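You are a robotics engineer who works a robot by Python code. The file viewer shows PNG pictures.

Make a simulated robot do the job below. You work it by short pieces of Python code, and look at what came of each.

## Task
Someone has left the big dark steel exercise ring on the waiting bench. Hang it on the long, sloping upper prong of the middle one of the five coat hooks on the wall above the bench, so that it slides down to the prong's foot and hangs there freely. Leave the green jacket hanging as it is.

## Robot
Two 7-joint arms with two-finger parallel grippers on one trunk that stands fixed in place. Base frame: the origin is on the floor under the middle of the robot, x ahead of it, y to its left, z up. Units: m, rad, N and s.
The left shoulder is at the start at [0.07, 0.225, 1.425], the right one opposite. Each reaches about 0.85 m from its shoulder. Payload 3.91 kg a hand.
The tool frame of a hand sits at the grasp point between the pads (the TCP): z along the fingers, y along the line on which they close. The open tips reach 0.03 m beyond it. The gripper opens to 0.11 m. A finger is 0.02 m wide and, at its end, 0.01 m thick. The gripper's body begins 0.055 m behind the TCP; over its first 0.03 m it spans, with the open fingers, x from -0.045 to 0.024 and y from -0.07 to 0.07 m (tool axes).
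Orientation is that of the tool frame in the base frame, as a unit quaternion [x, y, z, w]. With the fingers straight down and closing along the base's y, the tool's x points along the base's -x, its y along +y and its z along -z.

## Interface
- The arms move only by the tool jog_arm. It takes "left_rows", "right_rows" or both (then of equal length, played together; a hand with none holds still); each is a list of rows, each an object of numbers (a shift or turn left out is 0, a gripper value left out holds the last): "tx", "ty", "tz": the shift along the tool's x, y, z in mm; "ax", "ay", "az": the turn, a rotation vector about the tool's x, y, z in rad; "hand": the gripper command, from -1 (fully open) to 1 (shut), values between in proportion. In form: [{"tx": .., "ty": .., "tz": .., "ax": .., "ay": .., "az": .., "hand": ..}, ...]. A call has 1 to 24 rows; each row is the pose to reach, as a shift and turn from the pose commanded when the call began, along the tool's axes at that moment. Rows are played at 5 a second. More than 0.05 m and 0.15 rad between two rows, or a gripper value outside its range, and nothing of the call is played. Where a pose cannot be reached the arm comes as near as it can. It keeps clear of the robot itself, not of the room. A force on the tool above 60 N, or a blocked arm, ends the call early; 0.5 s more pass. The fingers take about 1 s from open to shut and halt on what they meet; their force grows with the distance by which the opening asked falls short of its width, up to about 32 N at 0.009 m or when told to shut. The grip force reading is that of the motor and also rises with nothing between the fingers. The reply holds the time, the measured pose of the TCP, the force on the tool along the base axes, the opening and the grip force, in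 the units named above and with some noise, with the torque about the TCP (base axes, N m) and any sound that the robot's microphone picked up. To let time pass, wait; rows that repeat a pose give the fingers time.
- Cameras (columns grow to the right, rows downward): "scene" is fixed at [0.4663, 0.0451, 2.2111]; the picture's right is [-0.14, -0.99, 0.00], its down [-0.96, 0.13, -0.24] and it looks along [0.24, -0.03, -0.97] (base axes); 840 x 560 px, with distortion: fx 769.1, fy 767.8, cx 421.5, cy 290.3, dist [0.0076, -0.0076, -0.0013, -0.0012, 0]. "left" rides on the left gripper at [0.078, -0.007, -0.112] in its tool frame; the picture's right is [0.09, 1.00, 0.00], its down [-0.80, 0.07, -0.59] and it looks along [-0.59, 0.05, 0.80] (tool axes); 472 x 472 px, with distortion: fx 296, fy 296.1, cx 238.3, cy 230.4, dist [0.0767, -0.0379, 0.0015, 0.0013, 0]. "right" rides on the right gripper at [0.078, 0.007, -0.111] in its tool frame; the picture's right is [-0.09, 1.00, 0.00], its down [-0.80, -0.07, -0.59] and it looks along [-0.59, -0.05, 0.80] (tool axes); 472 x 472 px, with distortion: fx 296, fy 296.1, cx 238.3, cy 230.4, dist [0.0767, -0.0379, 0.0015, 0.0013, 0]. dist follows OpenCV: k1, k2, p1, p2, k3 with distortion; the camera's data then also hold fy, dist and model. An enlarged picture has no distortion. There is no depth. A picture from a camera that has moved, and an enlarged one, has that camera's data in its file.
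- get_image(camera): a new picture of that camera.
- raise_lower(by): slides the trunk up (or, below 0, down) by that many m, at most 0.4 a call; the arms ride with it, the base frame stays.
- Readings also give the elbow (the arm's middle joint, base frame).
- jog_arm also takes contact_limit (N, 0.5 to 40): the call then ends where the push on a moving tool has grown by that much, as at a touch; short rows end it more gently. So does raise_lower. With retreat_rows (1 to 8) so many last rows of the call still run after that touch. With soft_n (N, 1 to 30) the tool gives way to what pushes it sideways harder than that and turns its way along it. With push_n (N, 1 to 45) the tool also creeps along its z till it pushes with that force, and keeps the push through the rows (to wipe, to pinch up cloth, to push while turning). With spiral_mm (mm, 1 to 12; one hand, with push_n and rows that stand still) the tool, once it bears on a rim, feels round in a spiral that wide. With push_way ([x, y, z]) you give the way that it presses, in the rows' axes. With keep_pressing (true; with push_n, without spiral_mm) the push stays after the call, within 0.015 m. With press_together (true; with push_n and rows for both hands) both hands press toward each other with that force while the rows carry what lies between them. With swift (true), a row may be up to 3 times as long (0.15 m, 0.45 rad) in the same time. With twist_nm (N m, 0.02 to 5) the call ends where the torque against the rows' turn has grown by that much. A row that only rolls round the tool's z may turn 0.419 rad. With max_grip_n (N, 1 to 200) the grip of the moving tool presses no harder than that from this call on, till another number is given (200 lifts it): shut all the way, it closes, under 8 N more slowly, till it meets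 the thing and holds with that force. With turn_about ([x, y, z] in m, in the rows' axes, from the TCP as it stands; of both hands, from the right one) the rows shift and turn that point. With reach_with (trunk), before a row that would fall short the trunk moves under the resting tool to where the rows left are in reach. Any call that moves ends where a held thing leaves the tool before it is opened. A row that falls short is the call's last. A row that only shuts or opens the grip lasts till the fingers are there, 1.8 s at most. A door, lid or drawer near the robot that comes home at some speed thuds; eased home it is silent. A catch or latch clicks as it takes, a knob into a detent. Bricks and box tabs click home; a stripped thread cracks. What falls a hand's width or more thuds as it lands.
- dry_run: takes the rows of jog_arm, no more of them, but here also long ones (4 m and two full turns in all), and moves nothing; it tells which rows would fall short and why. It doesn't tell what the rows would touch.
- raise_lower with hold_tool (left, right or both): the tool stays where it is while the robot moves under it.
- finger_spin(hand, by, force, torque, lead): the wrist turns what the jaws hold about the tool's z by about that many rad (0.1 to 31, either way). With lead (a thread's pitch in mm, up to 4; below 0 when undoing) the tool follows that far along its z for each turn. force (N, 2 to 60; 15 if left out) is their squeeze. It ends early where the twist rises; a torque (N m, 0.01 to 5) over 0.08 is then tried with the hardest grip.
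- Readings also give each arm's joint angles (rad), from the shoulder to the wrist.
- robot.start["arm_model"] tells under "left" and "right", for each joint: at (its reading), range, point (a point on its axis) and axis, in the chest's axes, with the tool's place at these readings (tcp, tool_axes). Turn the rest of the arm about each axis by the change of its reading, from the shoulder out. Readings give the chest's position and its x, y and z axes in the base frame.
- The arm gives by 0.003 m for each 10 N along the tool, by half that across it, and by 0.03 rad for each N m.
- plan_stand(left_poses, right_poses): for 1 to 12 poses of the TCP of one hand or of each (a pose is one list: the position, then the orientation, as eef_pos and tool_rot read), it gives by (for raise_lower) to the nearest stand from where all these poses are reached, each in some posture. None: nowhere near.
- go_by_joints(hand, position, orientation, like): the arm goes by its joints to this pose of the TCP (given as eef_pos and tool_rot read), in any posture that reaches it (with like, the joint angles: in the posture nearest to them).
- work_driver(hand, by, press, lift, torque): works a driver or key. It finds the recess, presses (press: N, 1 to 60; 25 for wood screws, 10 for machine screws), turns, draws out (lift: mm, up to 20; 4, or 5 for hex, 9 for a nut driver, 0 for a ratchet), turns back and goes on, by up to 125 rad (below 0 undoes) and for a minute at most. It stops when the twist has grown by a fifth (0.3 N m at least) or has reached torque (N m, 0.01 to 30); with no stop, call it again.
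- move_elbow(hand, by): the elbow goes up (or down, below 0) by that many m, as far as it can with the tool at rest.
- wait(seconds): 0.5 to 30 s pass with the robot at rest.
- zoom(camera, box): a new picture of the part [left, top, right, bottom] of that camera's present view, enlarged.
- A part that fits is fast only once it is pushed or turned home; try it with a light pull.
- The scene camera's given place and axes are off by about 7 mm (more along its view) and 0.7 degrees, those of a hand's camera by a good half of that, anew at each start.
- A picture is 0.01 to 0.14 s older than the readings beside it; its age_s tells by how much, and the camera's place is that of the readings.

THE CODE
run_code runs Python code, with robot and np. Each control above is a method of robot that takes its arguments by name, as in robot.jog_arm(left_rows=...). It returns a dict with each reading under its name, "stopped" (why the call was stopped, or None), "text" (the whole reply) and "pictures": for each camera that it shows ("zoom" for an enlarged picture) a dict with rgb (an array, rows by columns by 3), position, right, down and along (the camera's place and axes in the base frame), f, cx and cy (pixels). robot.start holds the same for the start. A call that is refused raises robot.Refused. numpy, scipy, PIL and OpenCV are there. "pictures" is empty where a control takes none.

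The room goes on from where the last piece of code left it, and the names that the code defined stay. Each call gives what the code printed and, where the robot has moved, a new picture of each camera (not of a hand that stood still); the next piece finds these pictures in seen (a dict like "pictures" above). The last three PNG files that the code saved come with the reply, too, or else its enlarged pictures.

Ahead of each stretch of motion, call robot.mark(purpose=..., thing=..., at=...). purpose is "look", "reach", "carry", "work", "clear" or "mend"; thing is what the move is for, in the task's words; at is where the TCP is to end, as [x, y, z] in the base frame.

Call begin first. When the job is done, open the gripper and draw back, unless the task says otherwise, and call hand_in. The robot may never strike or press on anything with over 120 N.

Request:
begin()

```text
The code runs in /workdir/runs/start0.
time_s: 0.0
left_eef_pos: [0.4172, 0.1361, 1.5097]
left_tool_rot: [0.0, 1.0, 0.0, 0.0]
left_force: [0.3, -0.8, 0.3]
left_ft_torque: [0.0, -0.01, -0.01]
left_width: 0.1099
left_gripper_force: 0.0
left_joint angles: [2.939, 0.213, -2.395, 1.595, -1.463, 1.276, 2.407]
left_elbow: [0.1444, 0.2762, 1.7139]
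right_eef_pos: [0.3572, -0.118, 1.5939]
right_tool_rot: [0.0, 1.0, 0.002, -0.001]
right_force: [0.1, -0.3, -0.1]
right_ft_torque: [0.0, -0.01, 0.02]
right_width: 0.1099
right_gripper_force: 0.0
right_joint angles: [2.969, 0.398, -2.491, 1.538, 1.281, 2.009, -1.253]
right_elbow: [0.1338, -0.3287, 1.6988]
trunk travel left (down, up): [-0.92, 0.02]
chest position: [0.004, 0.0003, 1.4239]
chest axes: [[1.0, 0.0, -0.003], [0.0, 1.0, 0.0002], [0.003, -0.0002, 1.0]]
at 0 s; pictures: scene, right, left
```

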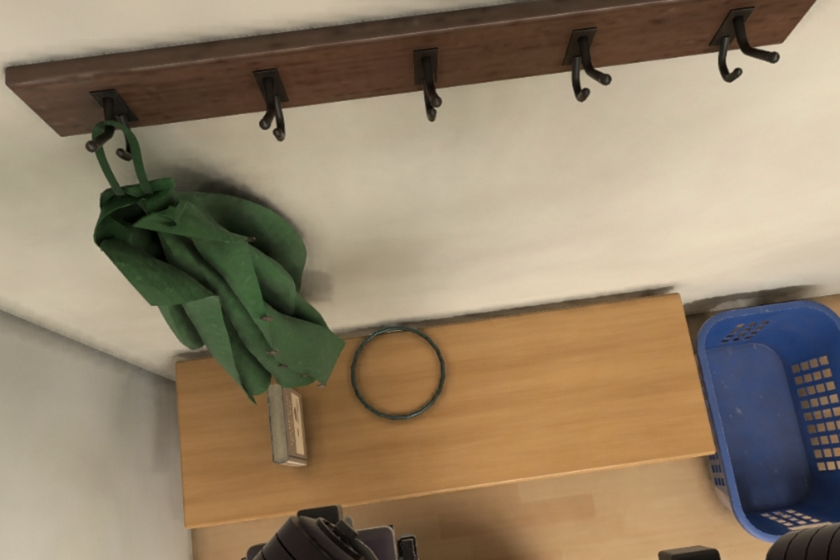

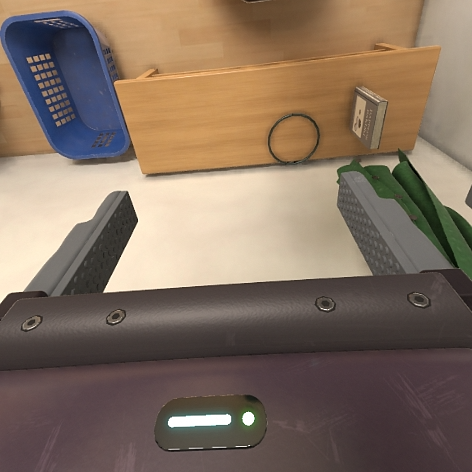

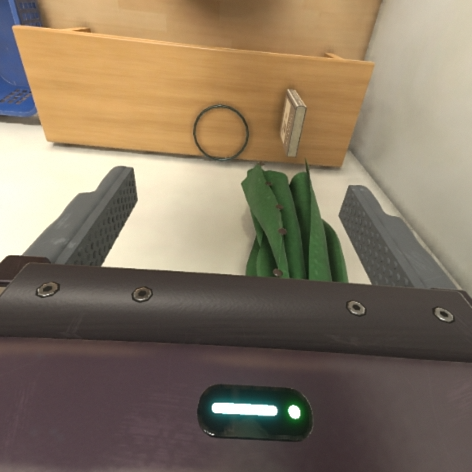

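```python
import json
s=robot.start
print(s.keys())
for k,v in s['pictures'].items():
    print(k,{a:b for a,b in v.items() if a!='rgb'})
print(s['arm_model'])
z1=robot.zoom(camera='scene',box=[380,30,490,140])
z2=robot.zoom(camera='scene',box=[330,305,470,445])
print({a:b for a,b in z1['pictures']['zoom'].items() if a!='rgb'}, z1['pictures']['zoom']['rgb'].shape)
z3=robot.zoom(camera='scene',box=[680,0,800,120])
```

```text
dict_keys(['stopped', 'text', 'time_s', 'left_eef_pos', 'left_tool_rot', 'left_force', 'left_ft_torque', 'left_width', 'left_gripper_force', 'left_joint angles', 'left_elbow', 'right_eef_pos', 'right_tool_rot', 'right_force', 'right_ft_torque', 'right_width', 'right_gripper_force', 'right_joint angles', 'right_elbow', 'trunk travel left (down, up)', 'chest position', 'chest axes', 'pictures', 'arm_model'])
scene {'position': array([0.4663, 0.0451, 2.2111]), 'right': array([-0.1358, -0.9907,  0.    ]), 'down': array([-0.9615,  0.1318, -0.2412]), 'along': array([ 0.239 , -0.0328, -0.9705]), 'f': 769.1, 'cx': 421.5, 'cy': 290.3, 'fy': 767.8, 'dist': array([ 0.0076, -0.0076, -0.0013, -0.0012,  0.    ]), 'model': 'radial', 'age_s': 0.042}
right {'position': array([ 0.279 , -0.1119,  1.7048]), 'right': array([0.0878, 0.9961, 0.0033]), 'down': array([ 0.8021, -0.0727,  0.5928]), 'along': array([ 0.5907, -0.0494, -0.8054]), 'f': 296.0, 'cx': 238.3, 'cy': 230.4, 'fy': 296.1, 'dist': array([ 0.0767, -0.0379,  0.0015,  0.0013,  0.    ]), 'model': 'radial', 'age_s': 0.046}
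left {'position': array([0.34  , 0.129 , 1.6219]), 'right': array([-0.0875,  0.9961,  0.0021]), 'down': array([0.8017, 0.0692, 0.5937]), 'along': array([ 0.5913,  0.0537, -0.8047]), 'f': 296.0, 'cx': 238.3, 'cy': 230.4, 'fy': 296.1, 'dist': array([ 0.0767, -0.0379,  0.0015,  0.0013,  0.    ]), 'model': 'radial', 'age_s': 0.05}
{'left': {'at': [2.93983, 0.2131, -2.39477, 1.59541, -1.46293, 1.27514, 2.40716], 'range': [[-1.15192, 2.96706], [-0.40143, 2.56563], [-2.56563, 2.56563], [0.03491, 2.51327], [-1.46608, 1.46608], [-2.00713, 2.00713], [-3.00197, 3.00197]], 'point': [[0.0657, 0.1553, 0.0004], [0.0657, 0.2253, 0.0003], [0.0831, 0.2444, 0.0866], [0.1385, 0.2756, 0.2877], [0.3545, 0.0889, 0.299], [0.4078, 0.1369, 0.2775], [0.4081, 0.1369, 0.2225]], 'axis': [[0.0, -1.0, 0.0002], [-0.9803, 0.0, 0.1974], [-0.1929, -0.2118, -0.9581], [0.6353, 0.7172, -0.2864], [-0.2112, -0.1954, -0.9577], [-0.6701, 0.7423, -0.0037], [-0.0053, 0.0002, 1.0]], 'slides': [False, False, False, False, False, False, False], 'tcp': [0.4088, 0.1369, 0.0875], 'tool_axes': [[-1.0, 0.0001, -0.0053], [0.0001, 1.0, -0.0002], [0.0053, -0.0002, -1.0]]}, 'right': {'at': [2.96846, 0.39863, -2.49146, 1.53781, 1.2809, 2.00922, -1.25332], 'range': [[-1.15192, 2.96706], [-0.40143, 2.56563], [-2.56563, 2.56563], [0.03491, 2.51327], [-1.46608, 1.46608], [-2.00713, 2.00713], [-3.00197, 3.00197]], 'point': [[0.0657, -0.1547, 0.0004], [0.0657, -0.2247, 0.0004], [0.0797, -0.2596, 0.0822], [0.129, -0.3299, 0.2749], [0.3678, -0.1828, 0.3291], [0.3465, -0.1183, 0.361], [0.3467, -0.1182, 0.306]], 'axis': [[0.0, -1.0, 0.0002], [0.9856, 0.0, -0.1692], [0.156, -0.388, 0.9084], [-0.5443, 0.7337, 0.4068], [0.1288, -0.4061, 0.9047], [-0.9499, -0.3124, -0.005], [0.0042, 0.0032, -1.0]], 'slides': [False, False, False, False, False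, False, False], 'tcp': [0.3473, -0.1177, 0.171], 'tool_axes': [[-1.0, -0.0002, -0.0042], [-0.0002, 1.0, 0.0032], [0.0042, 0.0032, -1.0]]}}
{'position': array([0.4663, 0.0451, 2.2111]), 'right': array([-0.1358, -0.9907,  0.    ]), 'down': array([-0.9615,  0.1318, -0.2412]), 'along': array([ 0.239 , -0.0328, -0.9705]), 'f': 3951.3, 'cx': 350.4, 'cy': 1336.7, 'age_s': 0.042} (564, 840, 3)
at 0 s; pictures: 002_zoom.png, 003_zoom.png, 004_zoom.png
```

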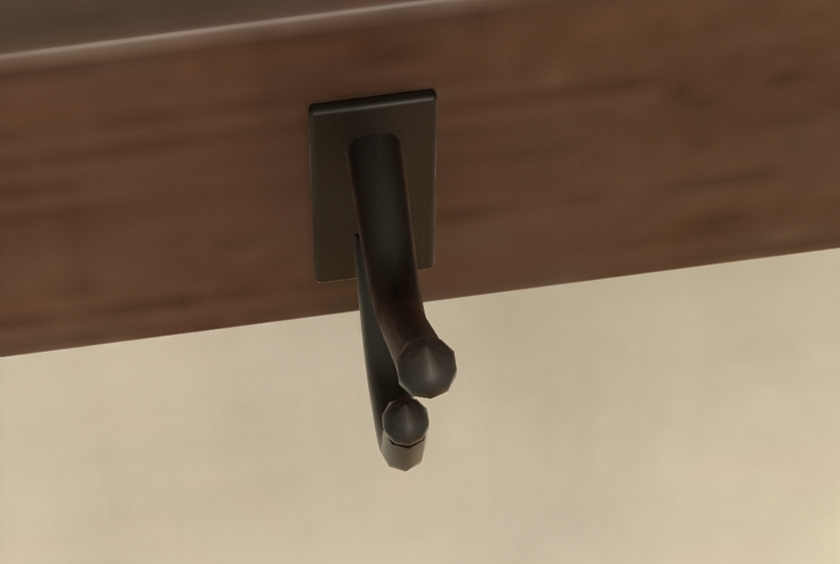

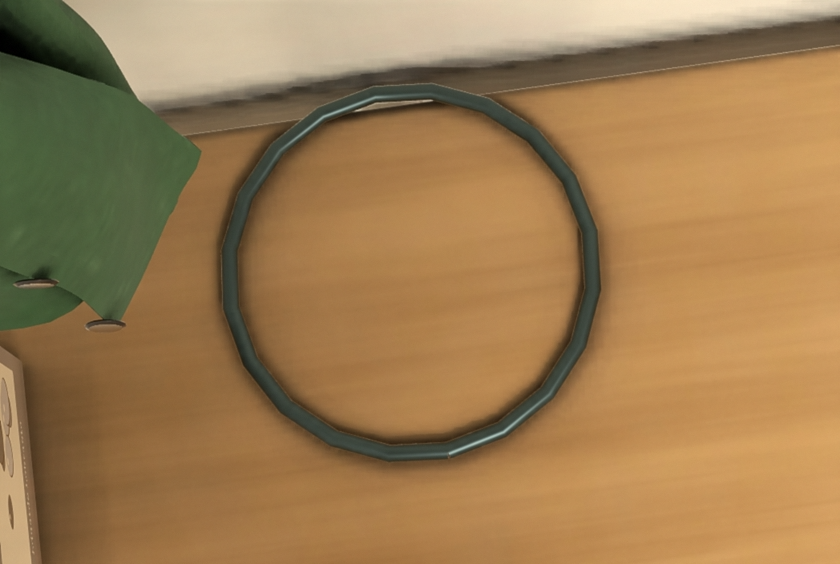

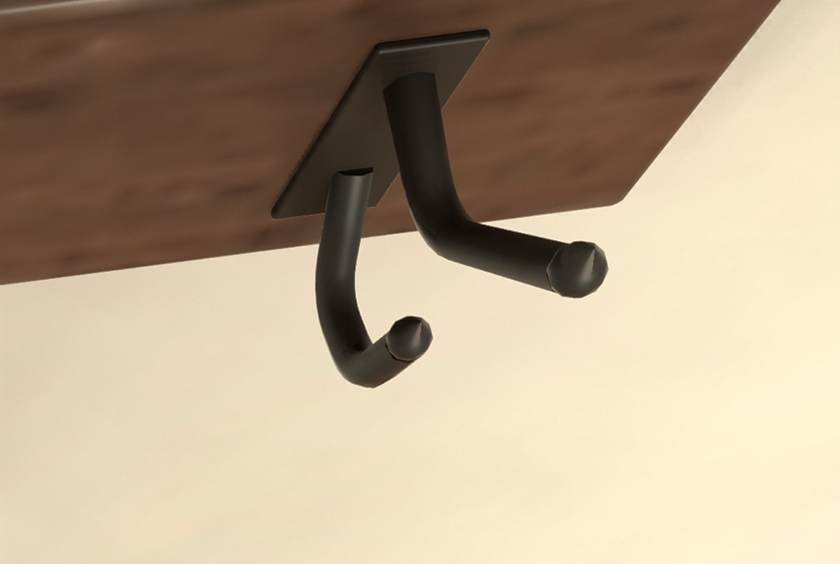

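```python
import cv2
from PIL import Image
from scipy.spatial.transform import Rotation as Rot
from scipy.optimize import least_squares
def ray(c,u,v):
    K=np.array([[c['f'],0,c['cx']],[0,c.get('fy',c['f']),c['cy']],[0,0,1.]])
    if c.get('dist') is not None:
        x,y=cv2.undistortPoints(np.array([[[u,v]]],float),K,np.array(c['dist'],float))[0,0]
    else:
        x,y=(u-c['cx'])/c['f'],(v-c['cy'])/c.get('fy',c['f'])
    d=x*np.array(c['right'])+y*np.array(c['down'])+np.array(c['along'])
    return np.array(c['position']),d/np.linalg.norm(d)
def proj(c,P):
    P=np.atleast_2d(P)-np.array(c['position'])
    Q=np.stack([P@c['right'],P@c['down'],P@c['along']],1)
    K=np.array([[c['f'],0,c['cx']],[0,c.get('fy',c['f']),c['cy']],[0,0,1.]])
    d=np.array(c['dist'],float) if c.get('dist') is not None else np.zeros(5)
    return cv2.projectPoints(Q,np.zeros(3),np.zeros(3),K,d)[0][:,0]
def tri(rays):
    A=np.zeros((3,3));b=np.zeros(3)
    for o,d in rays:
        M=np.eye(3)-np.outer(d,d);A+=M;b+=M@o
    p=np.linalg.solve(A,b)
    return p,[np.linalg.norm(np.cross(p-o,d)) for o,d in rays]
def onz(c,u,v,z):
    o,d=ray(c,u,v);return o+d*(z-o[2])/d[2]
S=s['pictures']['scene'];L0=s['pictures']['left'];R0=s['pictures']['right']
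Zhook=z1['pictures']['zoom'];Zring=z2['pictures']['zoom'];Zh5=z3['pictures']['zoom']
np.set_printoptions(precision=4,suppress=True)
print('ring',tri([ray(S,398,373),ray(L0,221,132),ray(R0,293.5,138.5)]))
print('bench back right',tri([ray(S,679,294),ray(L0,47,142),ray(R0,142,174)]))
print('bench front right',tri([ray(S,716,453),ray(L0,13,26),ray(R0,114,82)]))
print('bench front left',tri([ray(S,185,527),ray(L0,375,63),ray(R0,441,46)]))
print('bench back left',tri([ray(S,176,362),ray(L0,342,166),ray(R0,414,149)]))
ZL=robot.zoom(camera='left',box=[171,82,271,182])['pictures']['zoom']
ZR=robot.zoom(camera='right',box=[243,88,343,188])['pictures']['zoom']
ZB=robot.zoom(camera='scene',box=[600,240,840,400])['pictures']['zoom']
```

```text
ring (array([0.7097, 0.0807, 0.5082]), [np.float64(0.016346964609709656), np.float64(0.018182053660262626), np.float64(0.005907232850142597)])
bench back right (array([ 0.8188, -0.5882,  0.4748]), [np.float64(0.022673822619247906), np.float64(0.019227031018461634), np.float64(0.009310187230116097)])
bench front right (array([ 0.4544, -0.6096,  0.4241]), [np.float64(0.024463027408685247), np.float64(0.014332488583838456), np.float64(0.012980810147966568)])
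bench front left (array([0.4442, 0.5519, 0.5416]), [np.float64(0.008585964510134636), np.float64(0.017432579843333726), np.float64(0.00959875742081008)])
bench back left (array([0.7871, 0.5494, 0.5532]), [np.float64(0.01101600614856533), np.float64(0.018399129355189513), np.float64(0.0075500540751233325)])
at 0 s; pictures: 005_zoom.png, 006_zoom.png, 007_zoom.png
```

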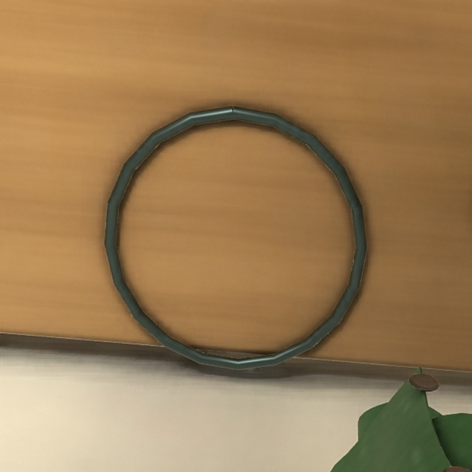

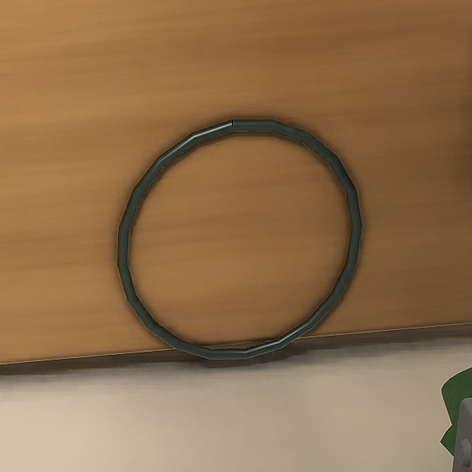

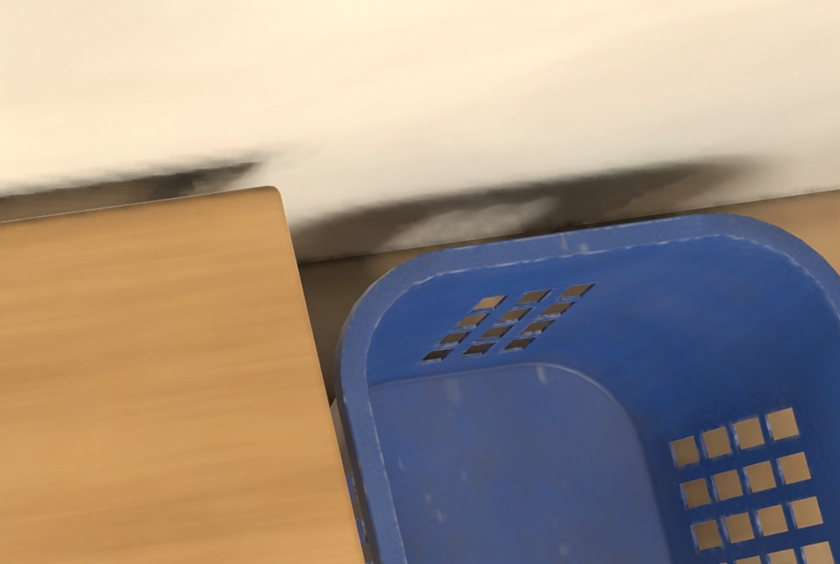

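```python
def zm(cam,u,v,h):
    W,H=(840,560) if cam=='scene' else (472,472)
    l=int(min(max(u-h,0),W-2*h));t=int(min(max(v-h,0),H-2*h))
    return robot.zoom(camera=cam,box=[l,t,l+2*h,t+2*h])['pictures']['zoom']
pts={'scene':[(679,294),(716,453),(185,527),(176,362)],'left':[(47,142),(13,26),(375,63),(342,166)],'right':[(142,174),(114,82),(441,46),(414,149)]}
CZ={}
base={'scene':S,'left':L0,'right':R0}
for cam in pts:
    tiles=[]
    for i,(u,v) in enumerate(pts[cam]):
        z=zm(cam,u,v,40)
        o,d=ray(base[cam],u,v)
        uu,vv=proj(z,o+d)[0]
        l=int(uu-100);t=int(vv-100)
        im=Image.fromarray(z['rgb']).crop((l,t,l+200,t+200)).resize((400,400),Image.LANCZOS)
        CZ[cam,i]=(z,l,t)
        tiles.append(np.array(im))
    Image.fromarray(np.vstack([np.hstack(tiles[:2]),np.hstack(tiles[2:])])).save(f'corn_{cam}.png')
```

```text
at 0 s; pictures: corn_scene.png, corn_left.png, corn_right.png
```

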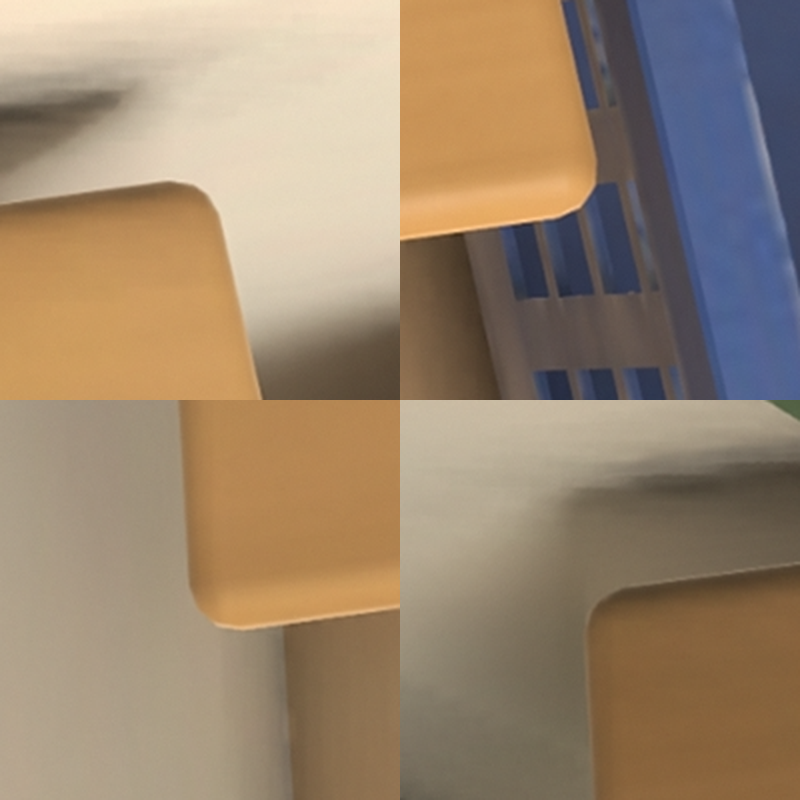

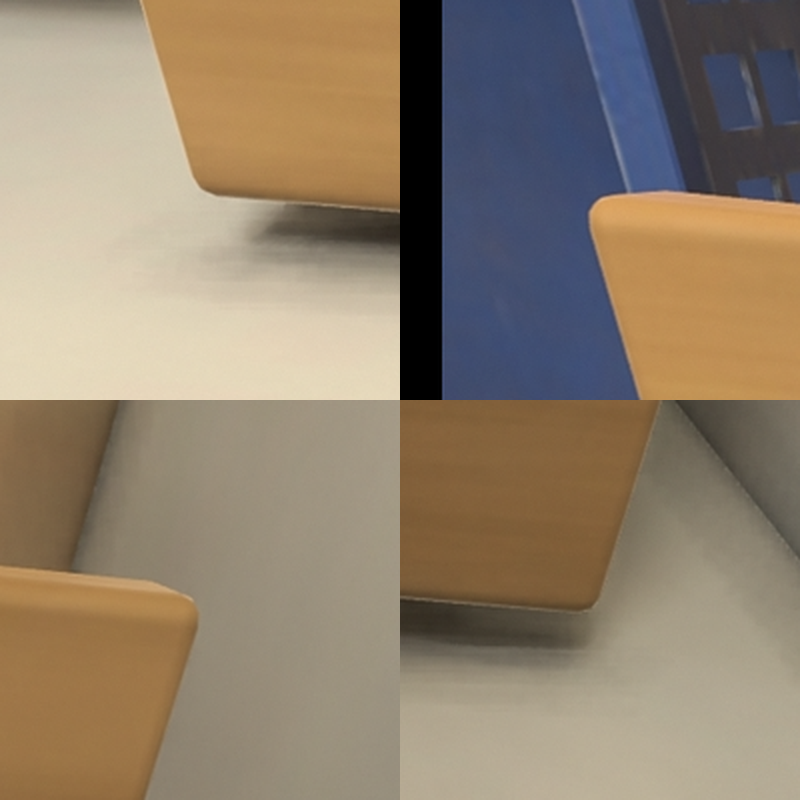

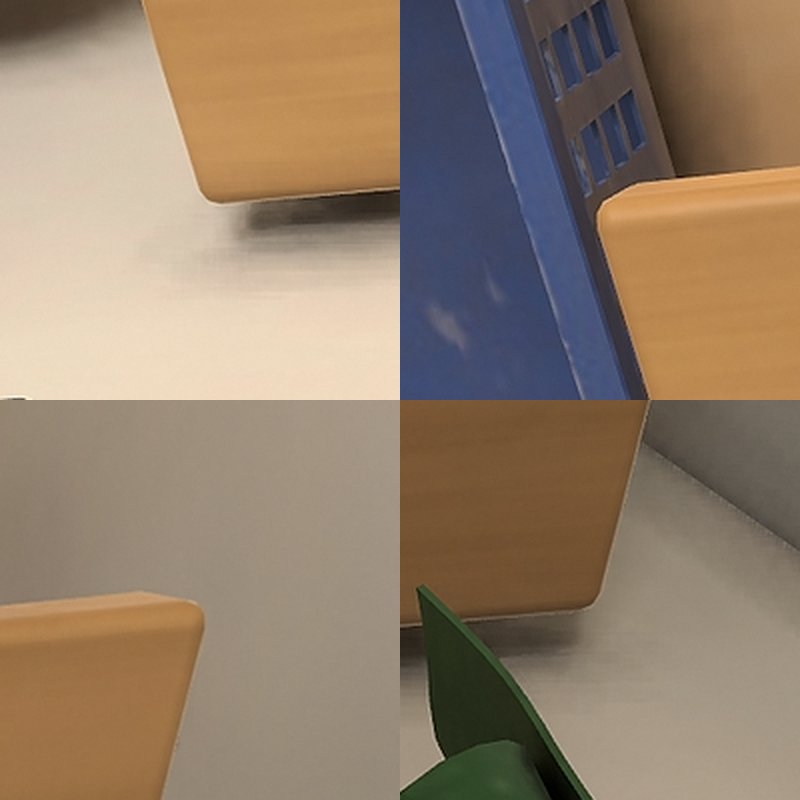

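```python
Zh1=robot.zoom(camera='scene',box=[0,55,180,175])['pictures']['zoom']
Zh2=robot.zoom(camera='scene',box=[200,50,350,150])['pictures']['zoom']
Zh4=robot.zoom(camera='scene',box=[510,12,660,112])['pictures']['zoom']
```

```text
at 0 s; pictures: 020_zoom.png, 021_zoom.png, 022_zoom.png
```

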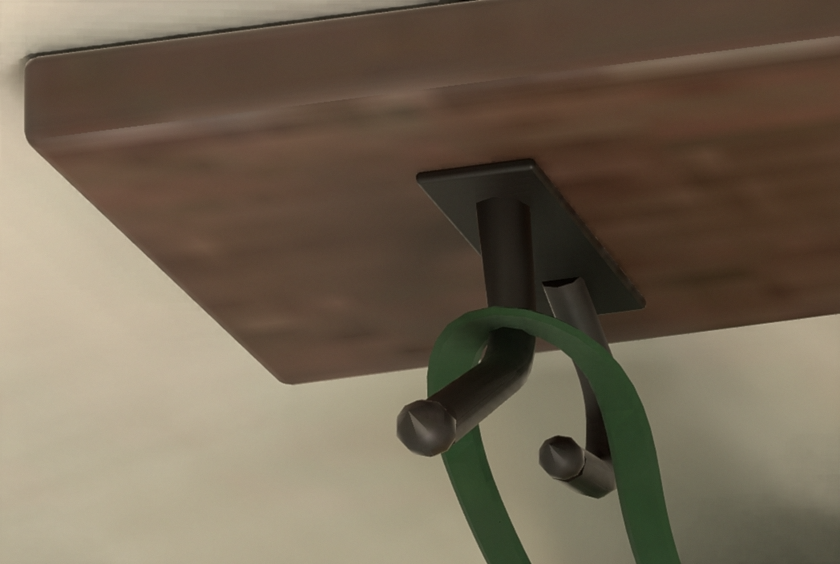

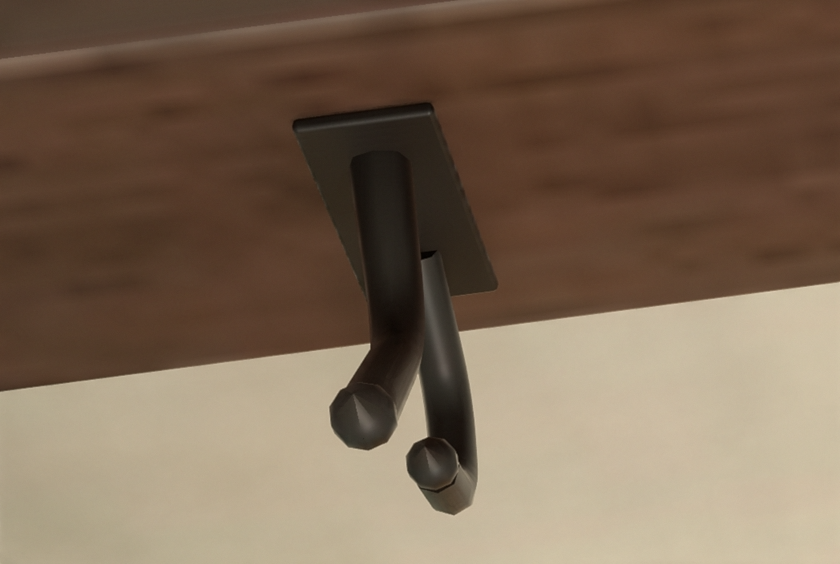

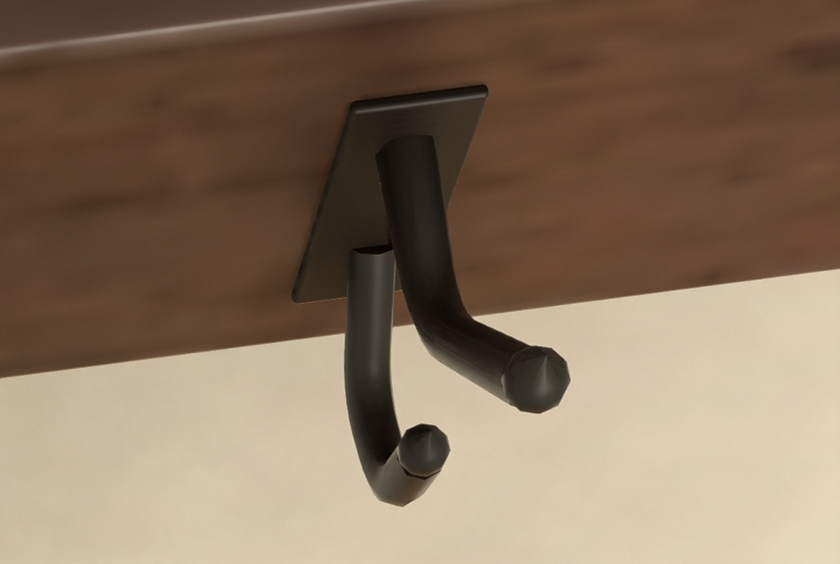

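```python
def corr(c,e):
    c=dict(c);M=np.stack([c['right'],c['down'],c['along']],1)
    U,_,Vt=np.linalg.svd(M);M=U@Vt
    c['position']=np.array(c['position'])+M@e[:3]
    M2=M@Rot.from_rotvec(e[3:]).as_matrix()
    c['right'],c['down'],c['along']=M2.T
    return c
cp={'scene':[(207,177),(205,197),(190,218),(188,194)],'left':[(197,194),(186,203),(201,212),(195,212)],'right':[(204,205),(194,208),(206,214),(196,207)]}
obs=[]
for cam in cp:
    for i,(u,v) in enumerate(cp[cam]):
        z,l,t=CZ[cam,i]; obs.append((cam,z,('b',i),(l+u/2,t+v/2),3.0))
hk={0:(Zh1,{'tip':(426,428),'low':(562,457),'pl':(417,180),'pr':(535,166),'br':(646,307),'root':(503,208),'bend':(510,358)}),
1:(Zh2,{'tip':(363,416),'low':(432,461),'pl':(293,128),'pr':(433,110),'br':(498,290),'root':(381,163),'bend':(396,340)}),
2:(Zhook,{'tip':(427,367),'low':(405,421),'pl':(309,111),'pr':(437,95),'br':(435,267),'bl':(316,283),'root':(374,146),'bend':(402,305)}),
3:(Zh4,{'tip':(537,379),'low':(424,450),'pl':(350,108),'pr':(488,91),'bl':(294,304),'root':(406,150),'bend':(440,328)}),
4:(Zh5,{'tip':(578,269),'low':(409,339),'pl':(378,49),'pr':(490,35),'bl':(273,219),'root':(410,85),'bend':(445,236)})}
for k,(z,fs) in hk.items():
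    for n,uv in fs.items(): obs.append(('scene',z,('h',k,n),uv,{'root':5,'bend':8}.get(n,2.)))
fn=['tip','low','pl','pr','br','bl','root','bend']
# ring centre-line points
ringobs=[('scene',Zring,[(230,246),(231,304),(250,358),(286,405),(334,438),(391,453),(449,451),(504,430),(549,393),(580,343),(592,288),(589,231),(569,177),(533,132),(485,102),(430,91),(373,94),(320,114),(274,150),(244,196)]),
('left',ZL,[(233,114),(272,122),(306,140),(335,168),(354,203),(360,243),(356,282),(338,316),(310,344),(274,360),(236,364),(198,358),(163,341),(136,313),(118,279),(112,241),(115,202),(131,167),(158,138),(193,120)]),
('right',ZR,[(233,126),(272,127),(306,138),(333,160),(350,190),(355,224),(348,260),(333,293),(308,322),(276,343),(241,353),(207,352),(175,342),(148,321),(131,293),(123,260),(126,224),(139,190),(163,160),(196,138)])]
def unpack(x):
    e={'scene':x[0:6],'left':x[6:12],'right':x[12:18]}
    yaw,bz,bx0,bx1,by0,by1,wx,hy,sp,rx,ry,rr=x[18:30]
    F={n:x[30+3*i:33+3*i] for i,n in enumerate(fn)}
    return e,yaw,bz,bx0,bx1,by0,by1,wx,hy,sp,rx,ry,rr,F
def res(x):
    e,yaw,bz,bx0,bx1,by0,by1,wx,hy,sp,rx,ry,rr,F=unpack(x)
    Rw=Rot.from_euler('z',yaw).as_matrix()
    r=[]
    r+=list(e['scene']/np.array([.005,.005,.008,.008,.008,.008]))
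    for c in('left','right'): r+=list(e[c]/np.array([.003,.003,.004,.005,.005,.005]))
    B=[(bx1,by0),(bx0,by0),(bx0,by1),(bx1,by1)]
    for cam,z,key,uv,sg in obs:
        if key[0]=='b': P=Rw@np.array([*B[key[1]],bz-0.003])
        else: P=Rw@(F[key[2]]+np.array([0,hy-(key[1]-2)*sp,0]))
        r+=list((proj(corr(z,e[cam]),P)[0]-uv)/sg)
    for cam,z,uvs in ringobs:
        c=corr(z,e[cam])
        for uv in uvs:
            p=onz(c,*uv,bz+0.005);r.append((np.hypot(p[0]-rx,p[1]-ry)-rr)/0.003)
    c=corr(ZB,e['scene'])
    for uv in[(300,263),(838,190)]:
        r.append(((Rw.T@onz(c,*uv,0))[0]-wx)/0.003)
    for n in('tip','low','root','bend'): r.append(F[n][1]/0.0005)
    r+=[(F['pl'][0]-F['bl'][0])/.0005,(F['pr'][0]-F['br'][0])/.0005,(F['pl'][1]-F['bl'][1])/.0005,(F['pr'][1]-F['br'][1])/.0005]
    r.append((wx-F['pl'][0]-0.023)/0.003)
    return np.array(r)
x0=np.r_[np.zeros(18),0,.47,.45,.81,-.6,.57,.83,0,.15,.72,.08,.1,np.tile([.78,0,1.6],8)]
sol=least_squares(res,x0,x_scale=0.01)
cov=np.linalg.inv(sol.jac.T@sol.jac);sd=np.sqrt(np.diag(cov))
print(sol.cost,len(sol.fun))
for n,a,b in zip('yaw,bz,bx0,bx1,by0,by1,wx,hy,sp,rx,ry,rr'.split(','),sol.x[18:30],sd[18:30]):print(n,round(a,4),round(b,4))
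U=unpack(sol.x);print(U[0]);
for i,n in enumerate(fn):print(n,U[-1][n],sd[30+3*i:33+3*i])
print(np.round(sol.fun,1))
```

```text
11.912099544111454 185
yaw 0.0014 0.0034
bz 0.4596 0.018
bx0 0.458 0.0044
bx1 0.8309 0.0079
by0 -0.591 0.0093
by1 0.5959 0.0089
wx 0.8562 0.0066
hy 0.0009 0.0038
sp 0.1404 0.0027
rx 0.7346 0.0069
ry 0.0892 0.0035
rr 0.1039 0.0015
{'scene': array([-0.0025, -0.0002, -0.0027,  0.0098, -0.0133,  0.0019]), 'left': array([-0.0018,  0.0003,  0.0005,  0.0005, -0.0046, -0.004 ]), 'right': array([ 0.0008, -0.0008, -0.0003,  0.003 ,  0.0019,  0.0023])}
tip [ 0.7695 -0.      1.6442] [0.0062 0.0003 0.0096]
low [0.793  0.     1.5817] [0.0067 0.0003 0.0105]
pl [0.8332 0.0109 1.6186] [0.0073 0.0004 0.0098]
pr [ 0.8332 -0.0108  1.6184] [0.0073 0.0004 0.0099]
br [ 0.833  -0.0108  1.5623] [0.0073 0.0004 0.0106]
bl [0.8329 0.0108 1.5621] [0.0073 0.0005 0.0106]
root [ 0.8326 -0.      1.6061] [0.0073 0.0004 0.0101]
bend [0.802  0.     1.6049] [0.0069 0.0004 0.0103]
[-0.5 -0.  -0.3  1.2 -1.7  0.2 -0.6  0.1  0.1  0.1 -0.9 -0.8  0.3 -0.3
 -0.1  0.6  0.4  0.5  0.3  0.2 -0.1 -0.2  0.2  0.  -0.6  0.   0.3  0.1
 -0.3  0.4  0.3  0.1 -0.5  0.4  0.2 -0.5  0.  -0.2  0.1 -0.6 -1.   0.
  0.1 -0.1  0.   0.  -0.3 -0.3 -0.1 -0.7  0.5  0.2  0.1  0.   0.2  0.2
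  0.1 -0.1  0.1  0.9 -0.2 -0.2 -0.1  0.1  0.1 -0.4 -0.2  0.2  0.3  0.4
 -0.2  0.1  0.2 -0.   0.1  0.2 -0.5  0.3 -0.6 -0.1  0.5 -0.2 -0.   0.1
 -0.5  0.5 -0.3  0.1 -0.4 -0.3  0.9  0.5  0.3  0.5 -0.4 -0.2  0.1 -0.2
  0.1 -0.5  0.4  0.   0.1 -0.7 -0.4  0.1  0.3  0.1 -0.3  0.1 -0.1 -0.1
  0.  -0.7  0.2  0.1  0.1  0.1  0.2  0.2  0.4  0.4  0.4  0.2 -0.2 -0.2
  0.1  0.4  0.4 -0.1  0.1  0.2  0.5  0.4  0.1 -0.2 -0.3 -0.2 -0.  -0.3
  0.3  0.1  0.3  0.1 -0.2  0.2  0.5  0.1 -0.1 -0.6 -0.2 -0.1  0.   0.
 -0.1 -0.2  0.1  0.2  0.1 -0.3 -0.9 -0.7 -0.5 -0.2 -0.1 -0.2  0.  -0.
 -0.3 -0.3 -0.2  0.   0.1 -0.1  0.2 -0.2 -0.1  0.1 -0.1  0.1  0.5  0.5
  0.2 -0.   0. ]
at 0 s; pictures: none, as the robot has not moved
```

```python
AM=s['arm_model']
def fk(q,hand='right',full=False):
    m=AM[hand];R=np.eye(3);t=np.zeros(3);P=[]
    for i in range(7):
        p=np.array(m['point'][i]);a=np.array(m['axis'][i]);a=a/np.linalg.norm(a)
        P.append(R@p+t)
        Ri=Rot.from_rotvec(a*(q[i]-m['at'][i])).as_matrix()
        t=R@(p-Ri@p)+t;R=R@Ri
    T=np.array(m['tool_axes']).T
    if full:return R@np.array(m['tcp'])+t,R@T,np.array(P)
    return R@np.array(m['tcp'])+t,R@T
def ik(p,Rm,cz,q0,hand='right',w=0.002):
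    rg=np.array(AM[hand]['range']);pc=np.array(p)-np.array([0.008,0,cz])
    def f(q):
        a,b=fk(q,hand);return np.r_[a-pc,0.3*Rot.from_matrix(b@Rm.T).as_rotvec(),w*(q-q0)]
    so=least_squares(f,np.clip(q0,rg[:,0]+1e-3,rg[:,1]-1e-3),bounds=(rg[:,0],rg[:,1]),max_nfev=60)
    return so.x,np.linalg.norm(so.fun[:6])
Rdown=np.diag([-1.,1,-1])
def Rz(a):return Rot.from_euler('z',a,degrees=True).as_matrix()
def Ry(a):return Rot.from_euler('y',a,degrees=True).as_matrix()
def Rx(a):return Rot.from_euler('x',a,degrees=True).as_matrix()
def pose(p,Rm):return [float(v) for v in list(p)+list(Rot.from_matrix(Rm).as_quat())]
C=np.array([0.7346,0.0892,0.465])
for phi in(-90,-105,-120,-135,-150,-165,-180):
    u=np.array([np.cos(np.radians(phi)),np.sin(np.radians(phi)),0]);p=C+0.104*u+[0,0,.026];Rm=Rz(phi+90)@Rdown
    r=robot.plan_stand(right_poses=[pose(p,Rm),pose(p+[0,0,.08],Rm)])
    print('R',phi,p,r['text'][:200])
for phi in(90,105,120,135,150,180,210,225,240):
    u=np.array([np.cos(np.radians(phi)),np.sin(np.radians(phi)),0]);p=C+0.104*u+[0,0,.026];Rm=Rz(phi-90 if phi<=180 else phi-270)@Rdown
    r=robot.plan_stand(left_poses=[pose(p,Rm),pose(p+[0,0,.08],Rm)])
    print('L',phi,p,r['text'][:200])
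for roll in(-60,-45,-30,0,30,60,90):
    Rm=Rx(roll)@Ry(-90)@Rdown
    ps=[np.array(c)-0.104*Rm[:,1]-0.026*Rm[:,2] for c in([0.72,0,1.58],[0.81,0,1.58],[0.81,0,1.51])]
    r=robot.plan_stand(right_poses=[pose(p,Rm) for p in ps])
    print('hang',roll,ps[-1],r['text'][:200])
for uv in ringobs[0][2]:
    p=onz(corr(Zring,U[0]['scene']),*uv,.465)-C;print(round(np.degrees(np.arctan2(p[1],p[0])),1),end=' ')
```

```text
R -90 [ 0.7346 -0.0148  0.491 ] by: None
R -105 [ 0.7077 -0.0113  0.491 ] by: None
R -120 [ 0.6826 -0.0009  0.491 ] by: None
R -135 [0.6611 0.0157 0.491 ] by: None
R -150 [0.6445 0.0372 0.491 ] by: None
R -165 [0.6341 0.0623 0.491 ] by: None
R -180 [0.6306 0.0892 0.491 ] by: None
L 90 [0.7346 0.1932 0.491 ] by: None
L 105 [0.7077 0.1897 0.491 ] by: None
L 120 [0.6826 0.1793 0.491 ] by: None
L 135 [0.6611 0.1627 0.491 ] by: -0.7
L 150 [0.6445 0.1412 0.491 ] by: -0.7
L 180 [0.6306 0.0892 0.491 ] by: -0.7
L 210 [0.6445 0.0372 0.491 ] by: -0.6
L 225 [0.6611 0.0157 0.491 ] by: None
L 240 [ 0.6826 -0.0009  0.491 ] by: None
hang -60 [ 0.784  -0.052   1.6001] by: 0.0
hang -45 [ 0.784  -0.0735  1.5835] by: 0.0
hang -30 [ 0.784  -0.0901  1.562 ] by: 0.0
hang 0 [ 0.784 -0.104  1.51 ] by: 0.0
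hang 30 [ 0.784  -0.0901  1.458 ] by: 0.0
hang 60 [ 0.784  -0.052   1.4199] by: 0.0
hang 90 [ 0.784 -0.     1.406] by: 0.0
75.0 93.3 111.4 130.0 148.1 166.4 -175.8 -157.7 -139.9 -121.7 -104.0 -85.8 -67.4 -49.0 -31.0 -13.2 5.1 23.1 41.5 58.7
at 0 s; pictures: scene
```

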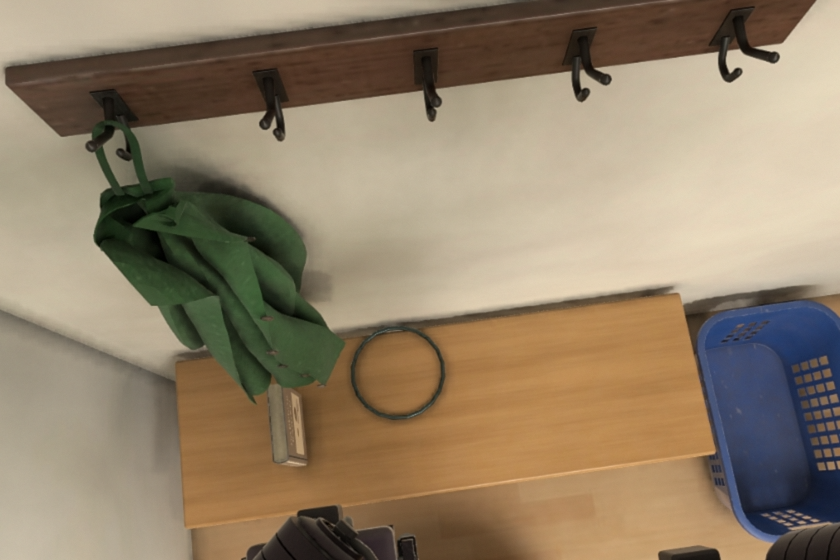

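```python
E=U[0]
Sc,Lc,Rc=corr(S,E['scene']),corr(L0,E['left']),corr(R0,E['right'])
print('jacket button',tri([ray(corr(Zring,E['scene']),105,325),ray(corr(ZL,E['left']),424,382)]))
print('jacket corner',tri([ray(Sc,345,342),ray(Lc,241,183),ray(Rc,337,170)]))
print('book top near',tri([ray(Sc,280,463),ray(Lc,302,108),ray(Rc,384,102)]))
print('book top far',tri([ray(Sc,275,385),ray(Lc,292,155),ray(Rc,375,148)]))
cur=dict(s)
def getpose(r,hand='left'):
    return np.array(r[hand+'_eef_pos']),Rot.from_quat(r[hand+'_tool_rot']).as_matrix()
def row(p0,R0_,p,Rm,h=None):
    t=R0_.T@(np.array(p)-p0)*1000;a=Rot.from_matrix(R0_.T@Rm).as_rotvec()
    d=dict(tx=float(t[0]),ty=float(t[1]),tz=float(t[2]),ax=float(a[0]),ay=float(a[1]),az=float(a[2]))
    if h is not None:d['hand']=float(h)
    return d
def slerp(Ra,Rb,t):return Ra@Rot.from_rotvec(t*Rot.from_matrix(Ra.T@Rb).as_rotvec()).as_matrix()
p0,Rs=getpose(s)
for dz in(0.6,0.7):
  for phi,yaw in((139,49),(157,67),(175,85),(175,-95),(193,-77),(211,-59)):
    u=np.array([np.cos(np.radians(phi)),np.sin(np.radians(phi)),0]);p=C+0.104*u+[0,0,.026+dz];Rm=Rz(yaw)@Rdown
    Rf=Ry(-90)@Rm;uf=Ry(-90)@u
    rows=[row(p0,Rs,p+[0,0,.08],Rm),row(p0,Rs,p,Rm),row(p0,Rs,p+[0,0,.05],Rm)]+[row(p0,Rs,np.array(c)+0.104*uf-[.026,0,0],Rf) for c in([.66,0,1.57],[.815,0,1.58],[.815,0,1.51])]
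    r=robot.dry_run(left_rows=rows)
    print(dz,phi,yaw,r['text'][:600])
```

```text
jacket button (array([0.6668, 0.215 , 0.8657]), [np.float64(0.0006133662118486081), np.float64(0.0006133662118486281)])
jacket corner (array([0.7445, 0.1735, 0.8048]), [np.float64(0.006866985784022909), np.float64(0.014854543792840947), np.float64(0.021543458682885222)])
book top near (array([0.5549, 0.3296, 0.7018]), [np.float64(0.0015056065536161304), np.float64(0.0013083540594217046), np.float64(0.0008177496492760386)])
book top far (array([0.7042, 0.3302, 0.696 ]), [np.float64(0.002721266737333394), np.float64(0.0026107746005605476), np.float64(0.001899734429369069)])
0.6 139 49 left hand would fall short: row 4, 5 (row 4: joint 5, 7 at its end (1 is at the shoulder); short by 0.308 m and 1.379 rad; another posture of the arm reaches the last pose; with reach_with the robot looks for a place from which the rows are in reach)
0.6 157 67 left hand would fall short: row 1, 2, 3, 4, 5, 6 (row 1: joint 5, 7 at its end (1 is at the shoulder); short by 0.236 m and 0.681 rad; another posture of the arm reaches the last pose; with reach_with the robot looks for a place from which the rows are in reach)
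0.6 175 85 left hand would fall short: row 1, 2, 3, 4, 5, 6 (row 1: joint 5, 7 at its end (1 is at the shoulder); short by 0.28 m and 1.03 rad; another posture of the arm reaches the last pose; with reach_with the robot looks for a place from which the rows are in reach)
0.6 175 -95 every row is in reach
0.6 193 -77 every row is in reach
0.6 211 -59 left hand would fall short: row 4 (row 4: the arm would meet the other arm; short by 0.019 m and 0.087 rad; another posture of the arm reaches the last pose; with reach_with the robot looks for a place from which the rows are in reach)
0.7 139 49 left hand would fall short: row 4, 5 (row 4: joint 5, 7 at its end (1 is at the shoulder); short by 0.243 m and 1.466 rad; another posture of the arm reaches the last pose; with reach_with the robot looks for a place from which the rows are in reach)
0.7 157 67 left hand would fall short: row 1, 2, 3, 4, 5, 6 (row 1: joint 5, 7 at its end (1 is at the shoulder); short by 0.164 m and 0.593 rad; another posture of the arm reaches the last pose; with reach_with the robot looks for a place from which the rows are in reach)
0.7 175 85 left hand would fall short: row 1, 2, 3, 4, 5, 6 (row 1: joint 5, 7 at its end (1 is at the shoulder); short by 0.209 m and 0.96 rad; another posture of the arm reaches the last pose; with reach_with the robot looks for a place from which the rows are in reach)
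0.7 175 -95 every row is in reach
0.7 193 -77 every row is in reach
0.7 211 -59 left hand would fall short: row 1, 4 (row 1: joint 3 at its end (1 is at the shoulder); short by 0.009 m and 0.035 rad; another posture of the arm reaches the last pose; with reach_with the robot looks for a place from which the rows are in reach)
at 0 s; pictures: scene
```

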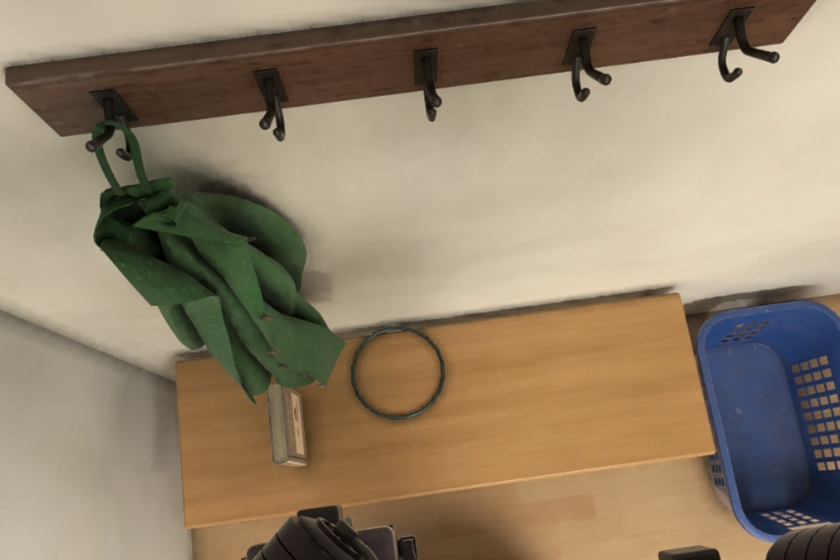

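```python
robot.mark(purpose='reach',thing='dark steel exercise ring',at=[0.633,0.066,0.49])
r=robot.raise_lower(by=-0.33);print(r['stopped'])
r=robot.raise_lower(by=-0.32);print(r['text']);cur=r
L1=robot.get_image(camera='left')['pictures']['left'];R1=robot.get_image(camera='right')['pictures']['right']
u,v=proj(corr(L1,E['left']),C)[0];print(u,v);ZL1=zm('left',u,v,75)
u,v=proj(corr(R1,E['right']),C)[0];print(u,v);ZR1=zm('right',u,v,75)
```

```text
None
time_s: 8.9
left_eef_pos: [0.4174, 0.1364, 0.8603]
left_tool_rot: [0.0, 1.0, 0.0, -0.001]
left_force: [-0.1, 0.2, -1.1]
left_ft_torque: [0.0, 0.03, 0.04]
left_width: 0.1099
left_gripper_force: 0.1
left_joint angles: [2.937, 0.206, -2.398, 1.585, -1.47, 1.279, 2.396]
left_elbow: [0.1448, 0.2736, 1.0603]
right_eef_pos: [0.3569, -0.1185, 0.9441]
right_tool_rot: [0.0, 1.0, 0.002, -0.001]
right_force: [-0.4, -1.0, 0.2]
right_ft_torque: [0.0, -0.01, 0.03]
right_width: 0.1099
right_gripper_force: 0.1
right_joint angles: [2.965, 0.398, -2.492, 1.532, 1.274, 2.011, -1.262]
right_elbow: [0.1325, -0.3304, 1.0478]
trunk travel left (down, up): [-0.27, 0.67]
chest position: [0.0019, -0.0009, 0.7748]
chest axes: [[1.0, 0.0, -0.003], [0.0, 1.0, 0.0002], [0.003, -0.0002, 1.0]]
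205.8413473554149 236.61080198051667
334.0701452779957 231.84452821544932
at 9 s; pictures: scene, right, left, 064_zoom.png, 065_zoom.png
```

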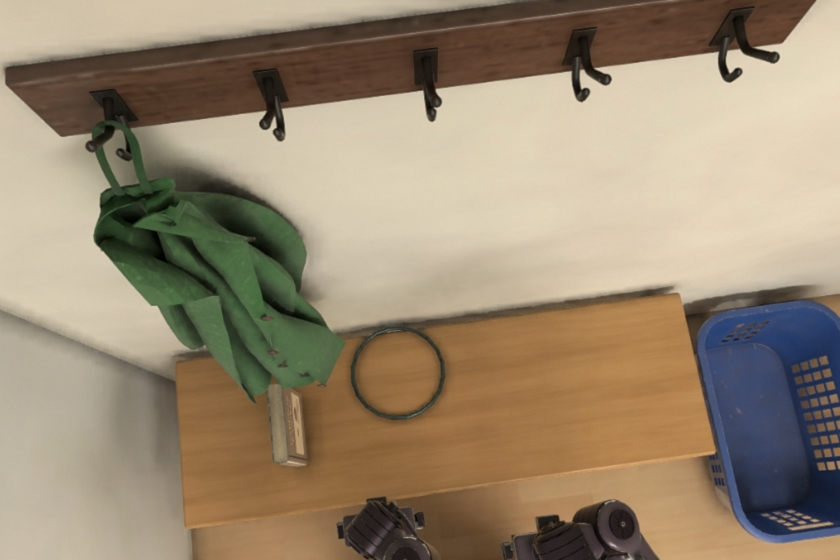

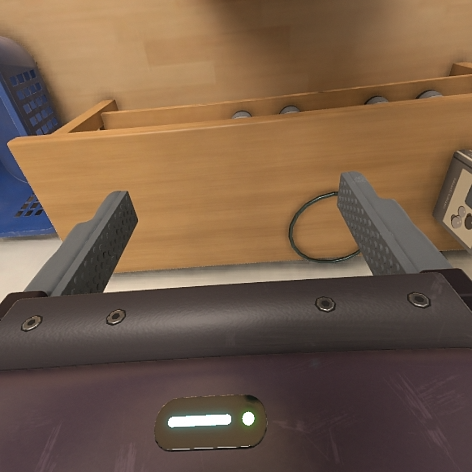

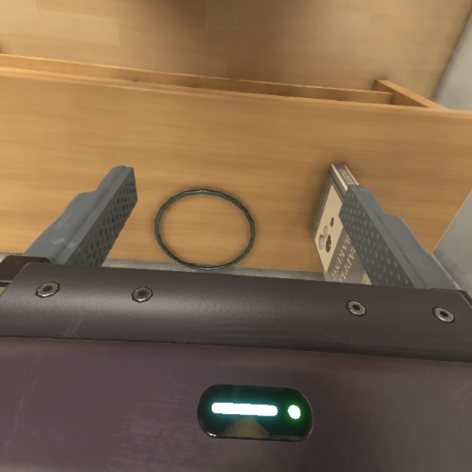

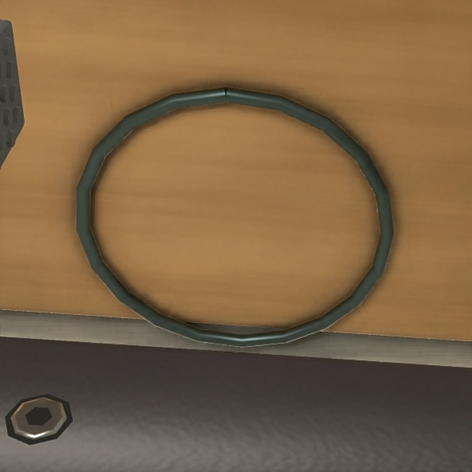

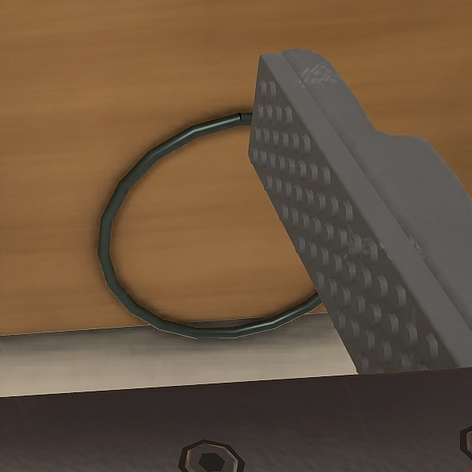

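```python
ringobs+= [('left',ZL1,[(226,95),(277,103),(325,125),(361,158),(381,195),(386,232),(377,267),(354,299),(322,324),(283,336),(241,341),(199,336),(158,320),(123,293),(96,261),(84,225),(85,187),(98,151),(128,121),(174,102)]),
('right',ZR1,[(240,119),(195,130),(153,155),(123,186),(106,221),(104,255),(113,285),(135,309),(165,325),(200,332),(237,331),(274,322)])]
x0=sol.x.copy();sol=least_squares(res,x0,x_scale=0.01)
cov=np.linalg.inv(sol.jac.T@sol.jac);sd=np.sqrt(np.diag(cov))
print(sol.cost,len(sol.fun))
for n,a,b in zip('yaw,bz,bx0,bx1,by0,by1,wx,hy,sp,rx,ry,rr'.split(','),sol.x[18:30],sd[18:30]):print(n,round(a,4),round(b,4))
U=unpack(sol.x);E=U[0];print(E)
for i,n in enumerate(fn):print(n,U[-1][n],sd[30+3*i:33+3*i])
C=np.array([U[10],U[11],U[2]+.005]);RR=U[12]
for uv in ringobs[3][2]:
    p=onz(corr(ZL1,E['left']),*uv,C[2])-C;print(round(np.degrees(np.arctan2(p[1],p[0])),1),round(np.hypot(*p[:2]),4),end='; ')
c=corr(ZL1,E['left']);print('\ntube',np.linalg.norm(onz(c,76,210,C[2])-onz(c,91,210,C[2])))
```

```text
14.626830617698158 217
yaw 0.0022 0.0033
bz 0.4478 0.0038
bx0 0.4568 0.0037
bx1 0.8329 0.0045
by0 -0.5999 0.0034
by1 0.5974 0.0034
wx 0.8556 0.0054
hy -0.0021 0.003
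sp 0.1405 0.0024
rx 0.7357 0.0043
ry 0.087 0.0026
rr 0.1048 0.0005
{'scene': array([-0.    , -0.0006, -0.0063,  0.0096, -0.0132,  0.0012]), 'left': array([-0.0007,  0.0012,  0.0017,  0.0037, -0.0061, -0.0056]), 'right': array([ 0.0004, -0.0018, -0.0006,  0.004 , -0.0002,  0.0005])}
tip [ 0.7688 -0.      1.6473] [0.0052 0.0003 0.0092]
low [0.7923 0.     1.5848] [0.0056 0.0003 0.0101]
pl [0.8325 0.0109 1.6218] [0.0062 0.0004 0.0095]
pr [ 0.8326 -0.0109  1.6215] [0.0062 0.0004 0.0095]
br [ 0.8323 -0.0108  1.5654] [0.0062 0.0004 0.0103]
bl [0.8323 0.0108 1.5653] [0.0062 0.0005 0.0103]
root [ 0.8319 -0.      1.6093] [0.0062 0.0004 0.0097]
bend [0.8013 0.     1.608 ] [0.0059 0.0004 0.0099]
-175.5 0.1054; 166.9 0.1051; 148.3 0.1049; 129.6 0.1045; 111.8 0.1042; 94.4 0.1041; 76.9 0.1038; 57.9 0.1035; 39.1 0.1053; 21.5 0.1039; 3.6 0.1051; -13.7 0.1057; -31.9 0.1052; -51.0 0.1033; -69.4 0.1046; -87.0 0.1043; -104.8 0.1046; -121.7 0.1066; -139.0 0.1068; -157.3 0.1053; 
tube 0.010246370097479841
at 9 s; pictures: none, as the robot has not moved
```

```python
def ease(n,a=0.25):
    t=np.arange(1,n+1)/n;v=1/(1-a)
    return np.where(t<a,v*t*t/(2*a),np.where(t>1-a,1-v*(1-t)**2/(2*a),v*(t-a/2)))
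def bez(P,t):
    P=[np.array(p,float) for p in P]
    while len(P)>1:P=[(1-t)*a+t*b for a,b in zip(P,P[1:])]
    return P[0]
phi=193.5;u=np.array([np.cos(np.radians(phi)),np.sin(np.radians(phi)),0])
G=C+0.1037*u;Rg=Rz(phi-270)@Rdown
p0,Rs=getpose(cur)
P=[p0,[G[0],G[1],0.61],[G[0],G[1],0.512]]
rows=[row(p0,Rs,bez(P,t),slerp(Rs,Rg,min(1,t*1.05)),-1+1.3*t) for t in ease(18)]
d=robot.dry_run(left_rows=rows);print(d['text'])
if 'every row' in d['text']:
    robot.mark(purpose='reach',thing='dark steel exercise ring',at=[float(G[0]),float(G[1]),0.48])
    cur=robot.jog_arm(left_rows=rows);print(cur['text']);print(G)
    ZL2=robot.zoom(camera='left',box=[160,110,320,270])['pictures']['zoom']
```

```text
every row is in reach
time_s: 13.9
left_eef_pos: [0.6367, 0.0634, 0.5121]
left_tool_rot: [0.62, 0.784, 0.002, 0.0]
left_force: [0.2, 0.5, 0.0]
left_ft_torque: [0.01, -0.01, -0.07]
left_width: 0.038
left_gripper_force: 0.0
left_joint angles: [1.813, -0.086, -2.325, 0.768, -1.159, 0.709, 1.147]
left_elbow: [0.3632, 0.1832, 0.8346]
right_eef_pos: [0.3562, -0.1173, 0.9438]
right_tool_rot: [0.0, 1.0, 0.003, -0.002]
right_force: [-0.1, 0.1, 0.5]
right_ft_torque: [0.0, -0.02, -0.01]
right_width: 0.1099
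right_gripper_force: 0.0
right_joint angles: [2.969, 0.396, -2.498, 1.538, 1.288, 2.005, -1.251]
right_elbow: [0.1331, -0.3322, 1.0499]
left joints allow a turn about the tool's z of: [4.363, -2.094]
trunk travel left (down, up): [-0.27, 0.67]
chest position: [0.0031, -0.0013, 0.7758]
chest axes: [[1.0, 0.0, -0.0042], [0.0, 1.0, 0.0007], [0.0042, -0.0007, 1.0]]
[0.6349 0.0628 0.4528]
at 14 s; pictures: scene, left, 069_zoom.png
```

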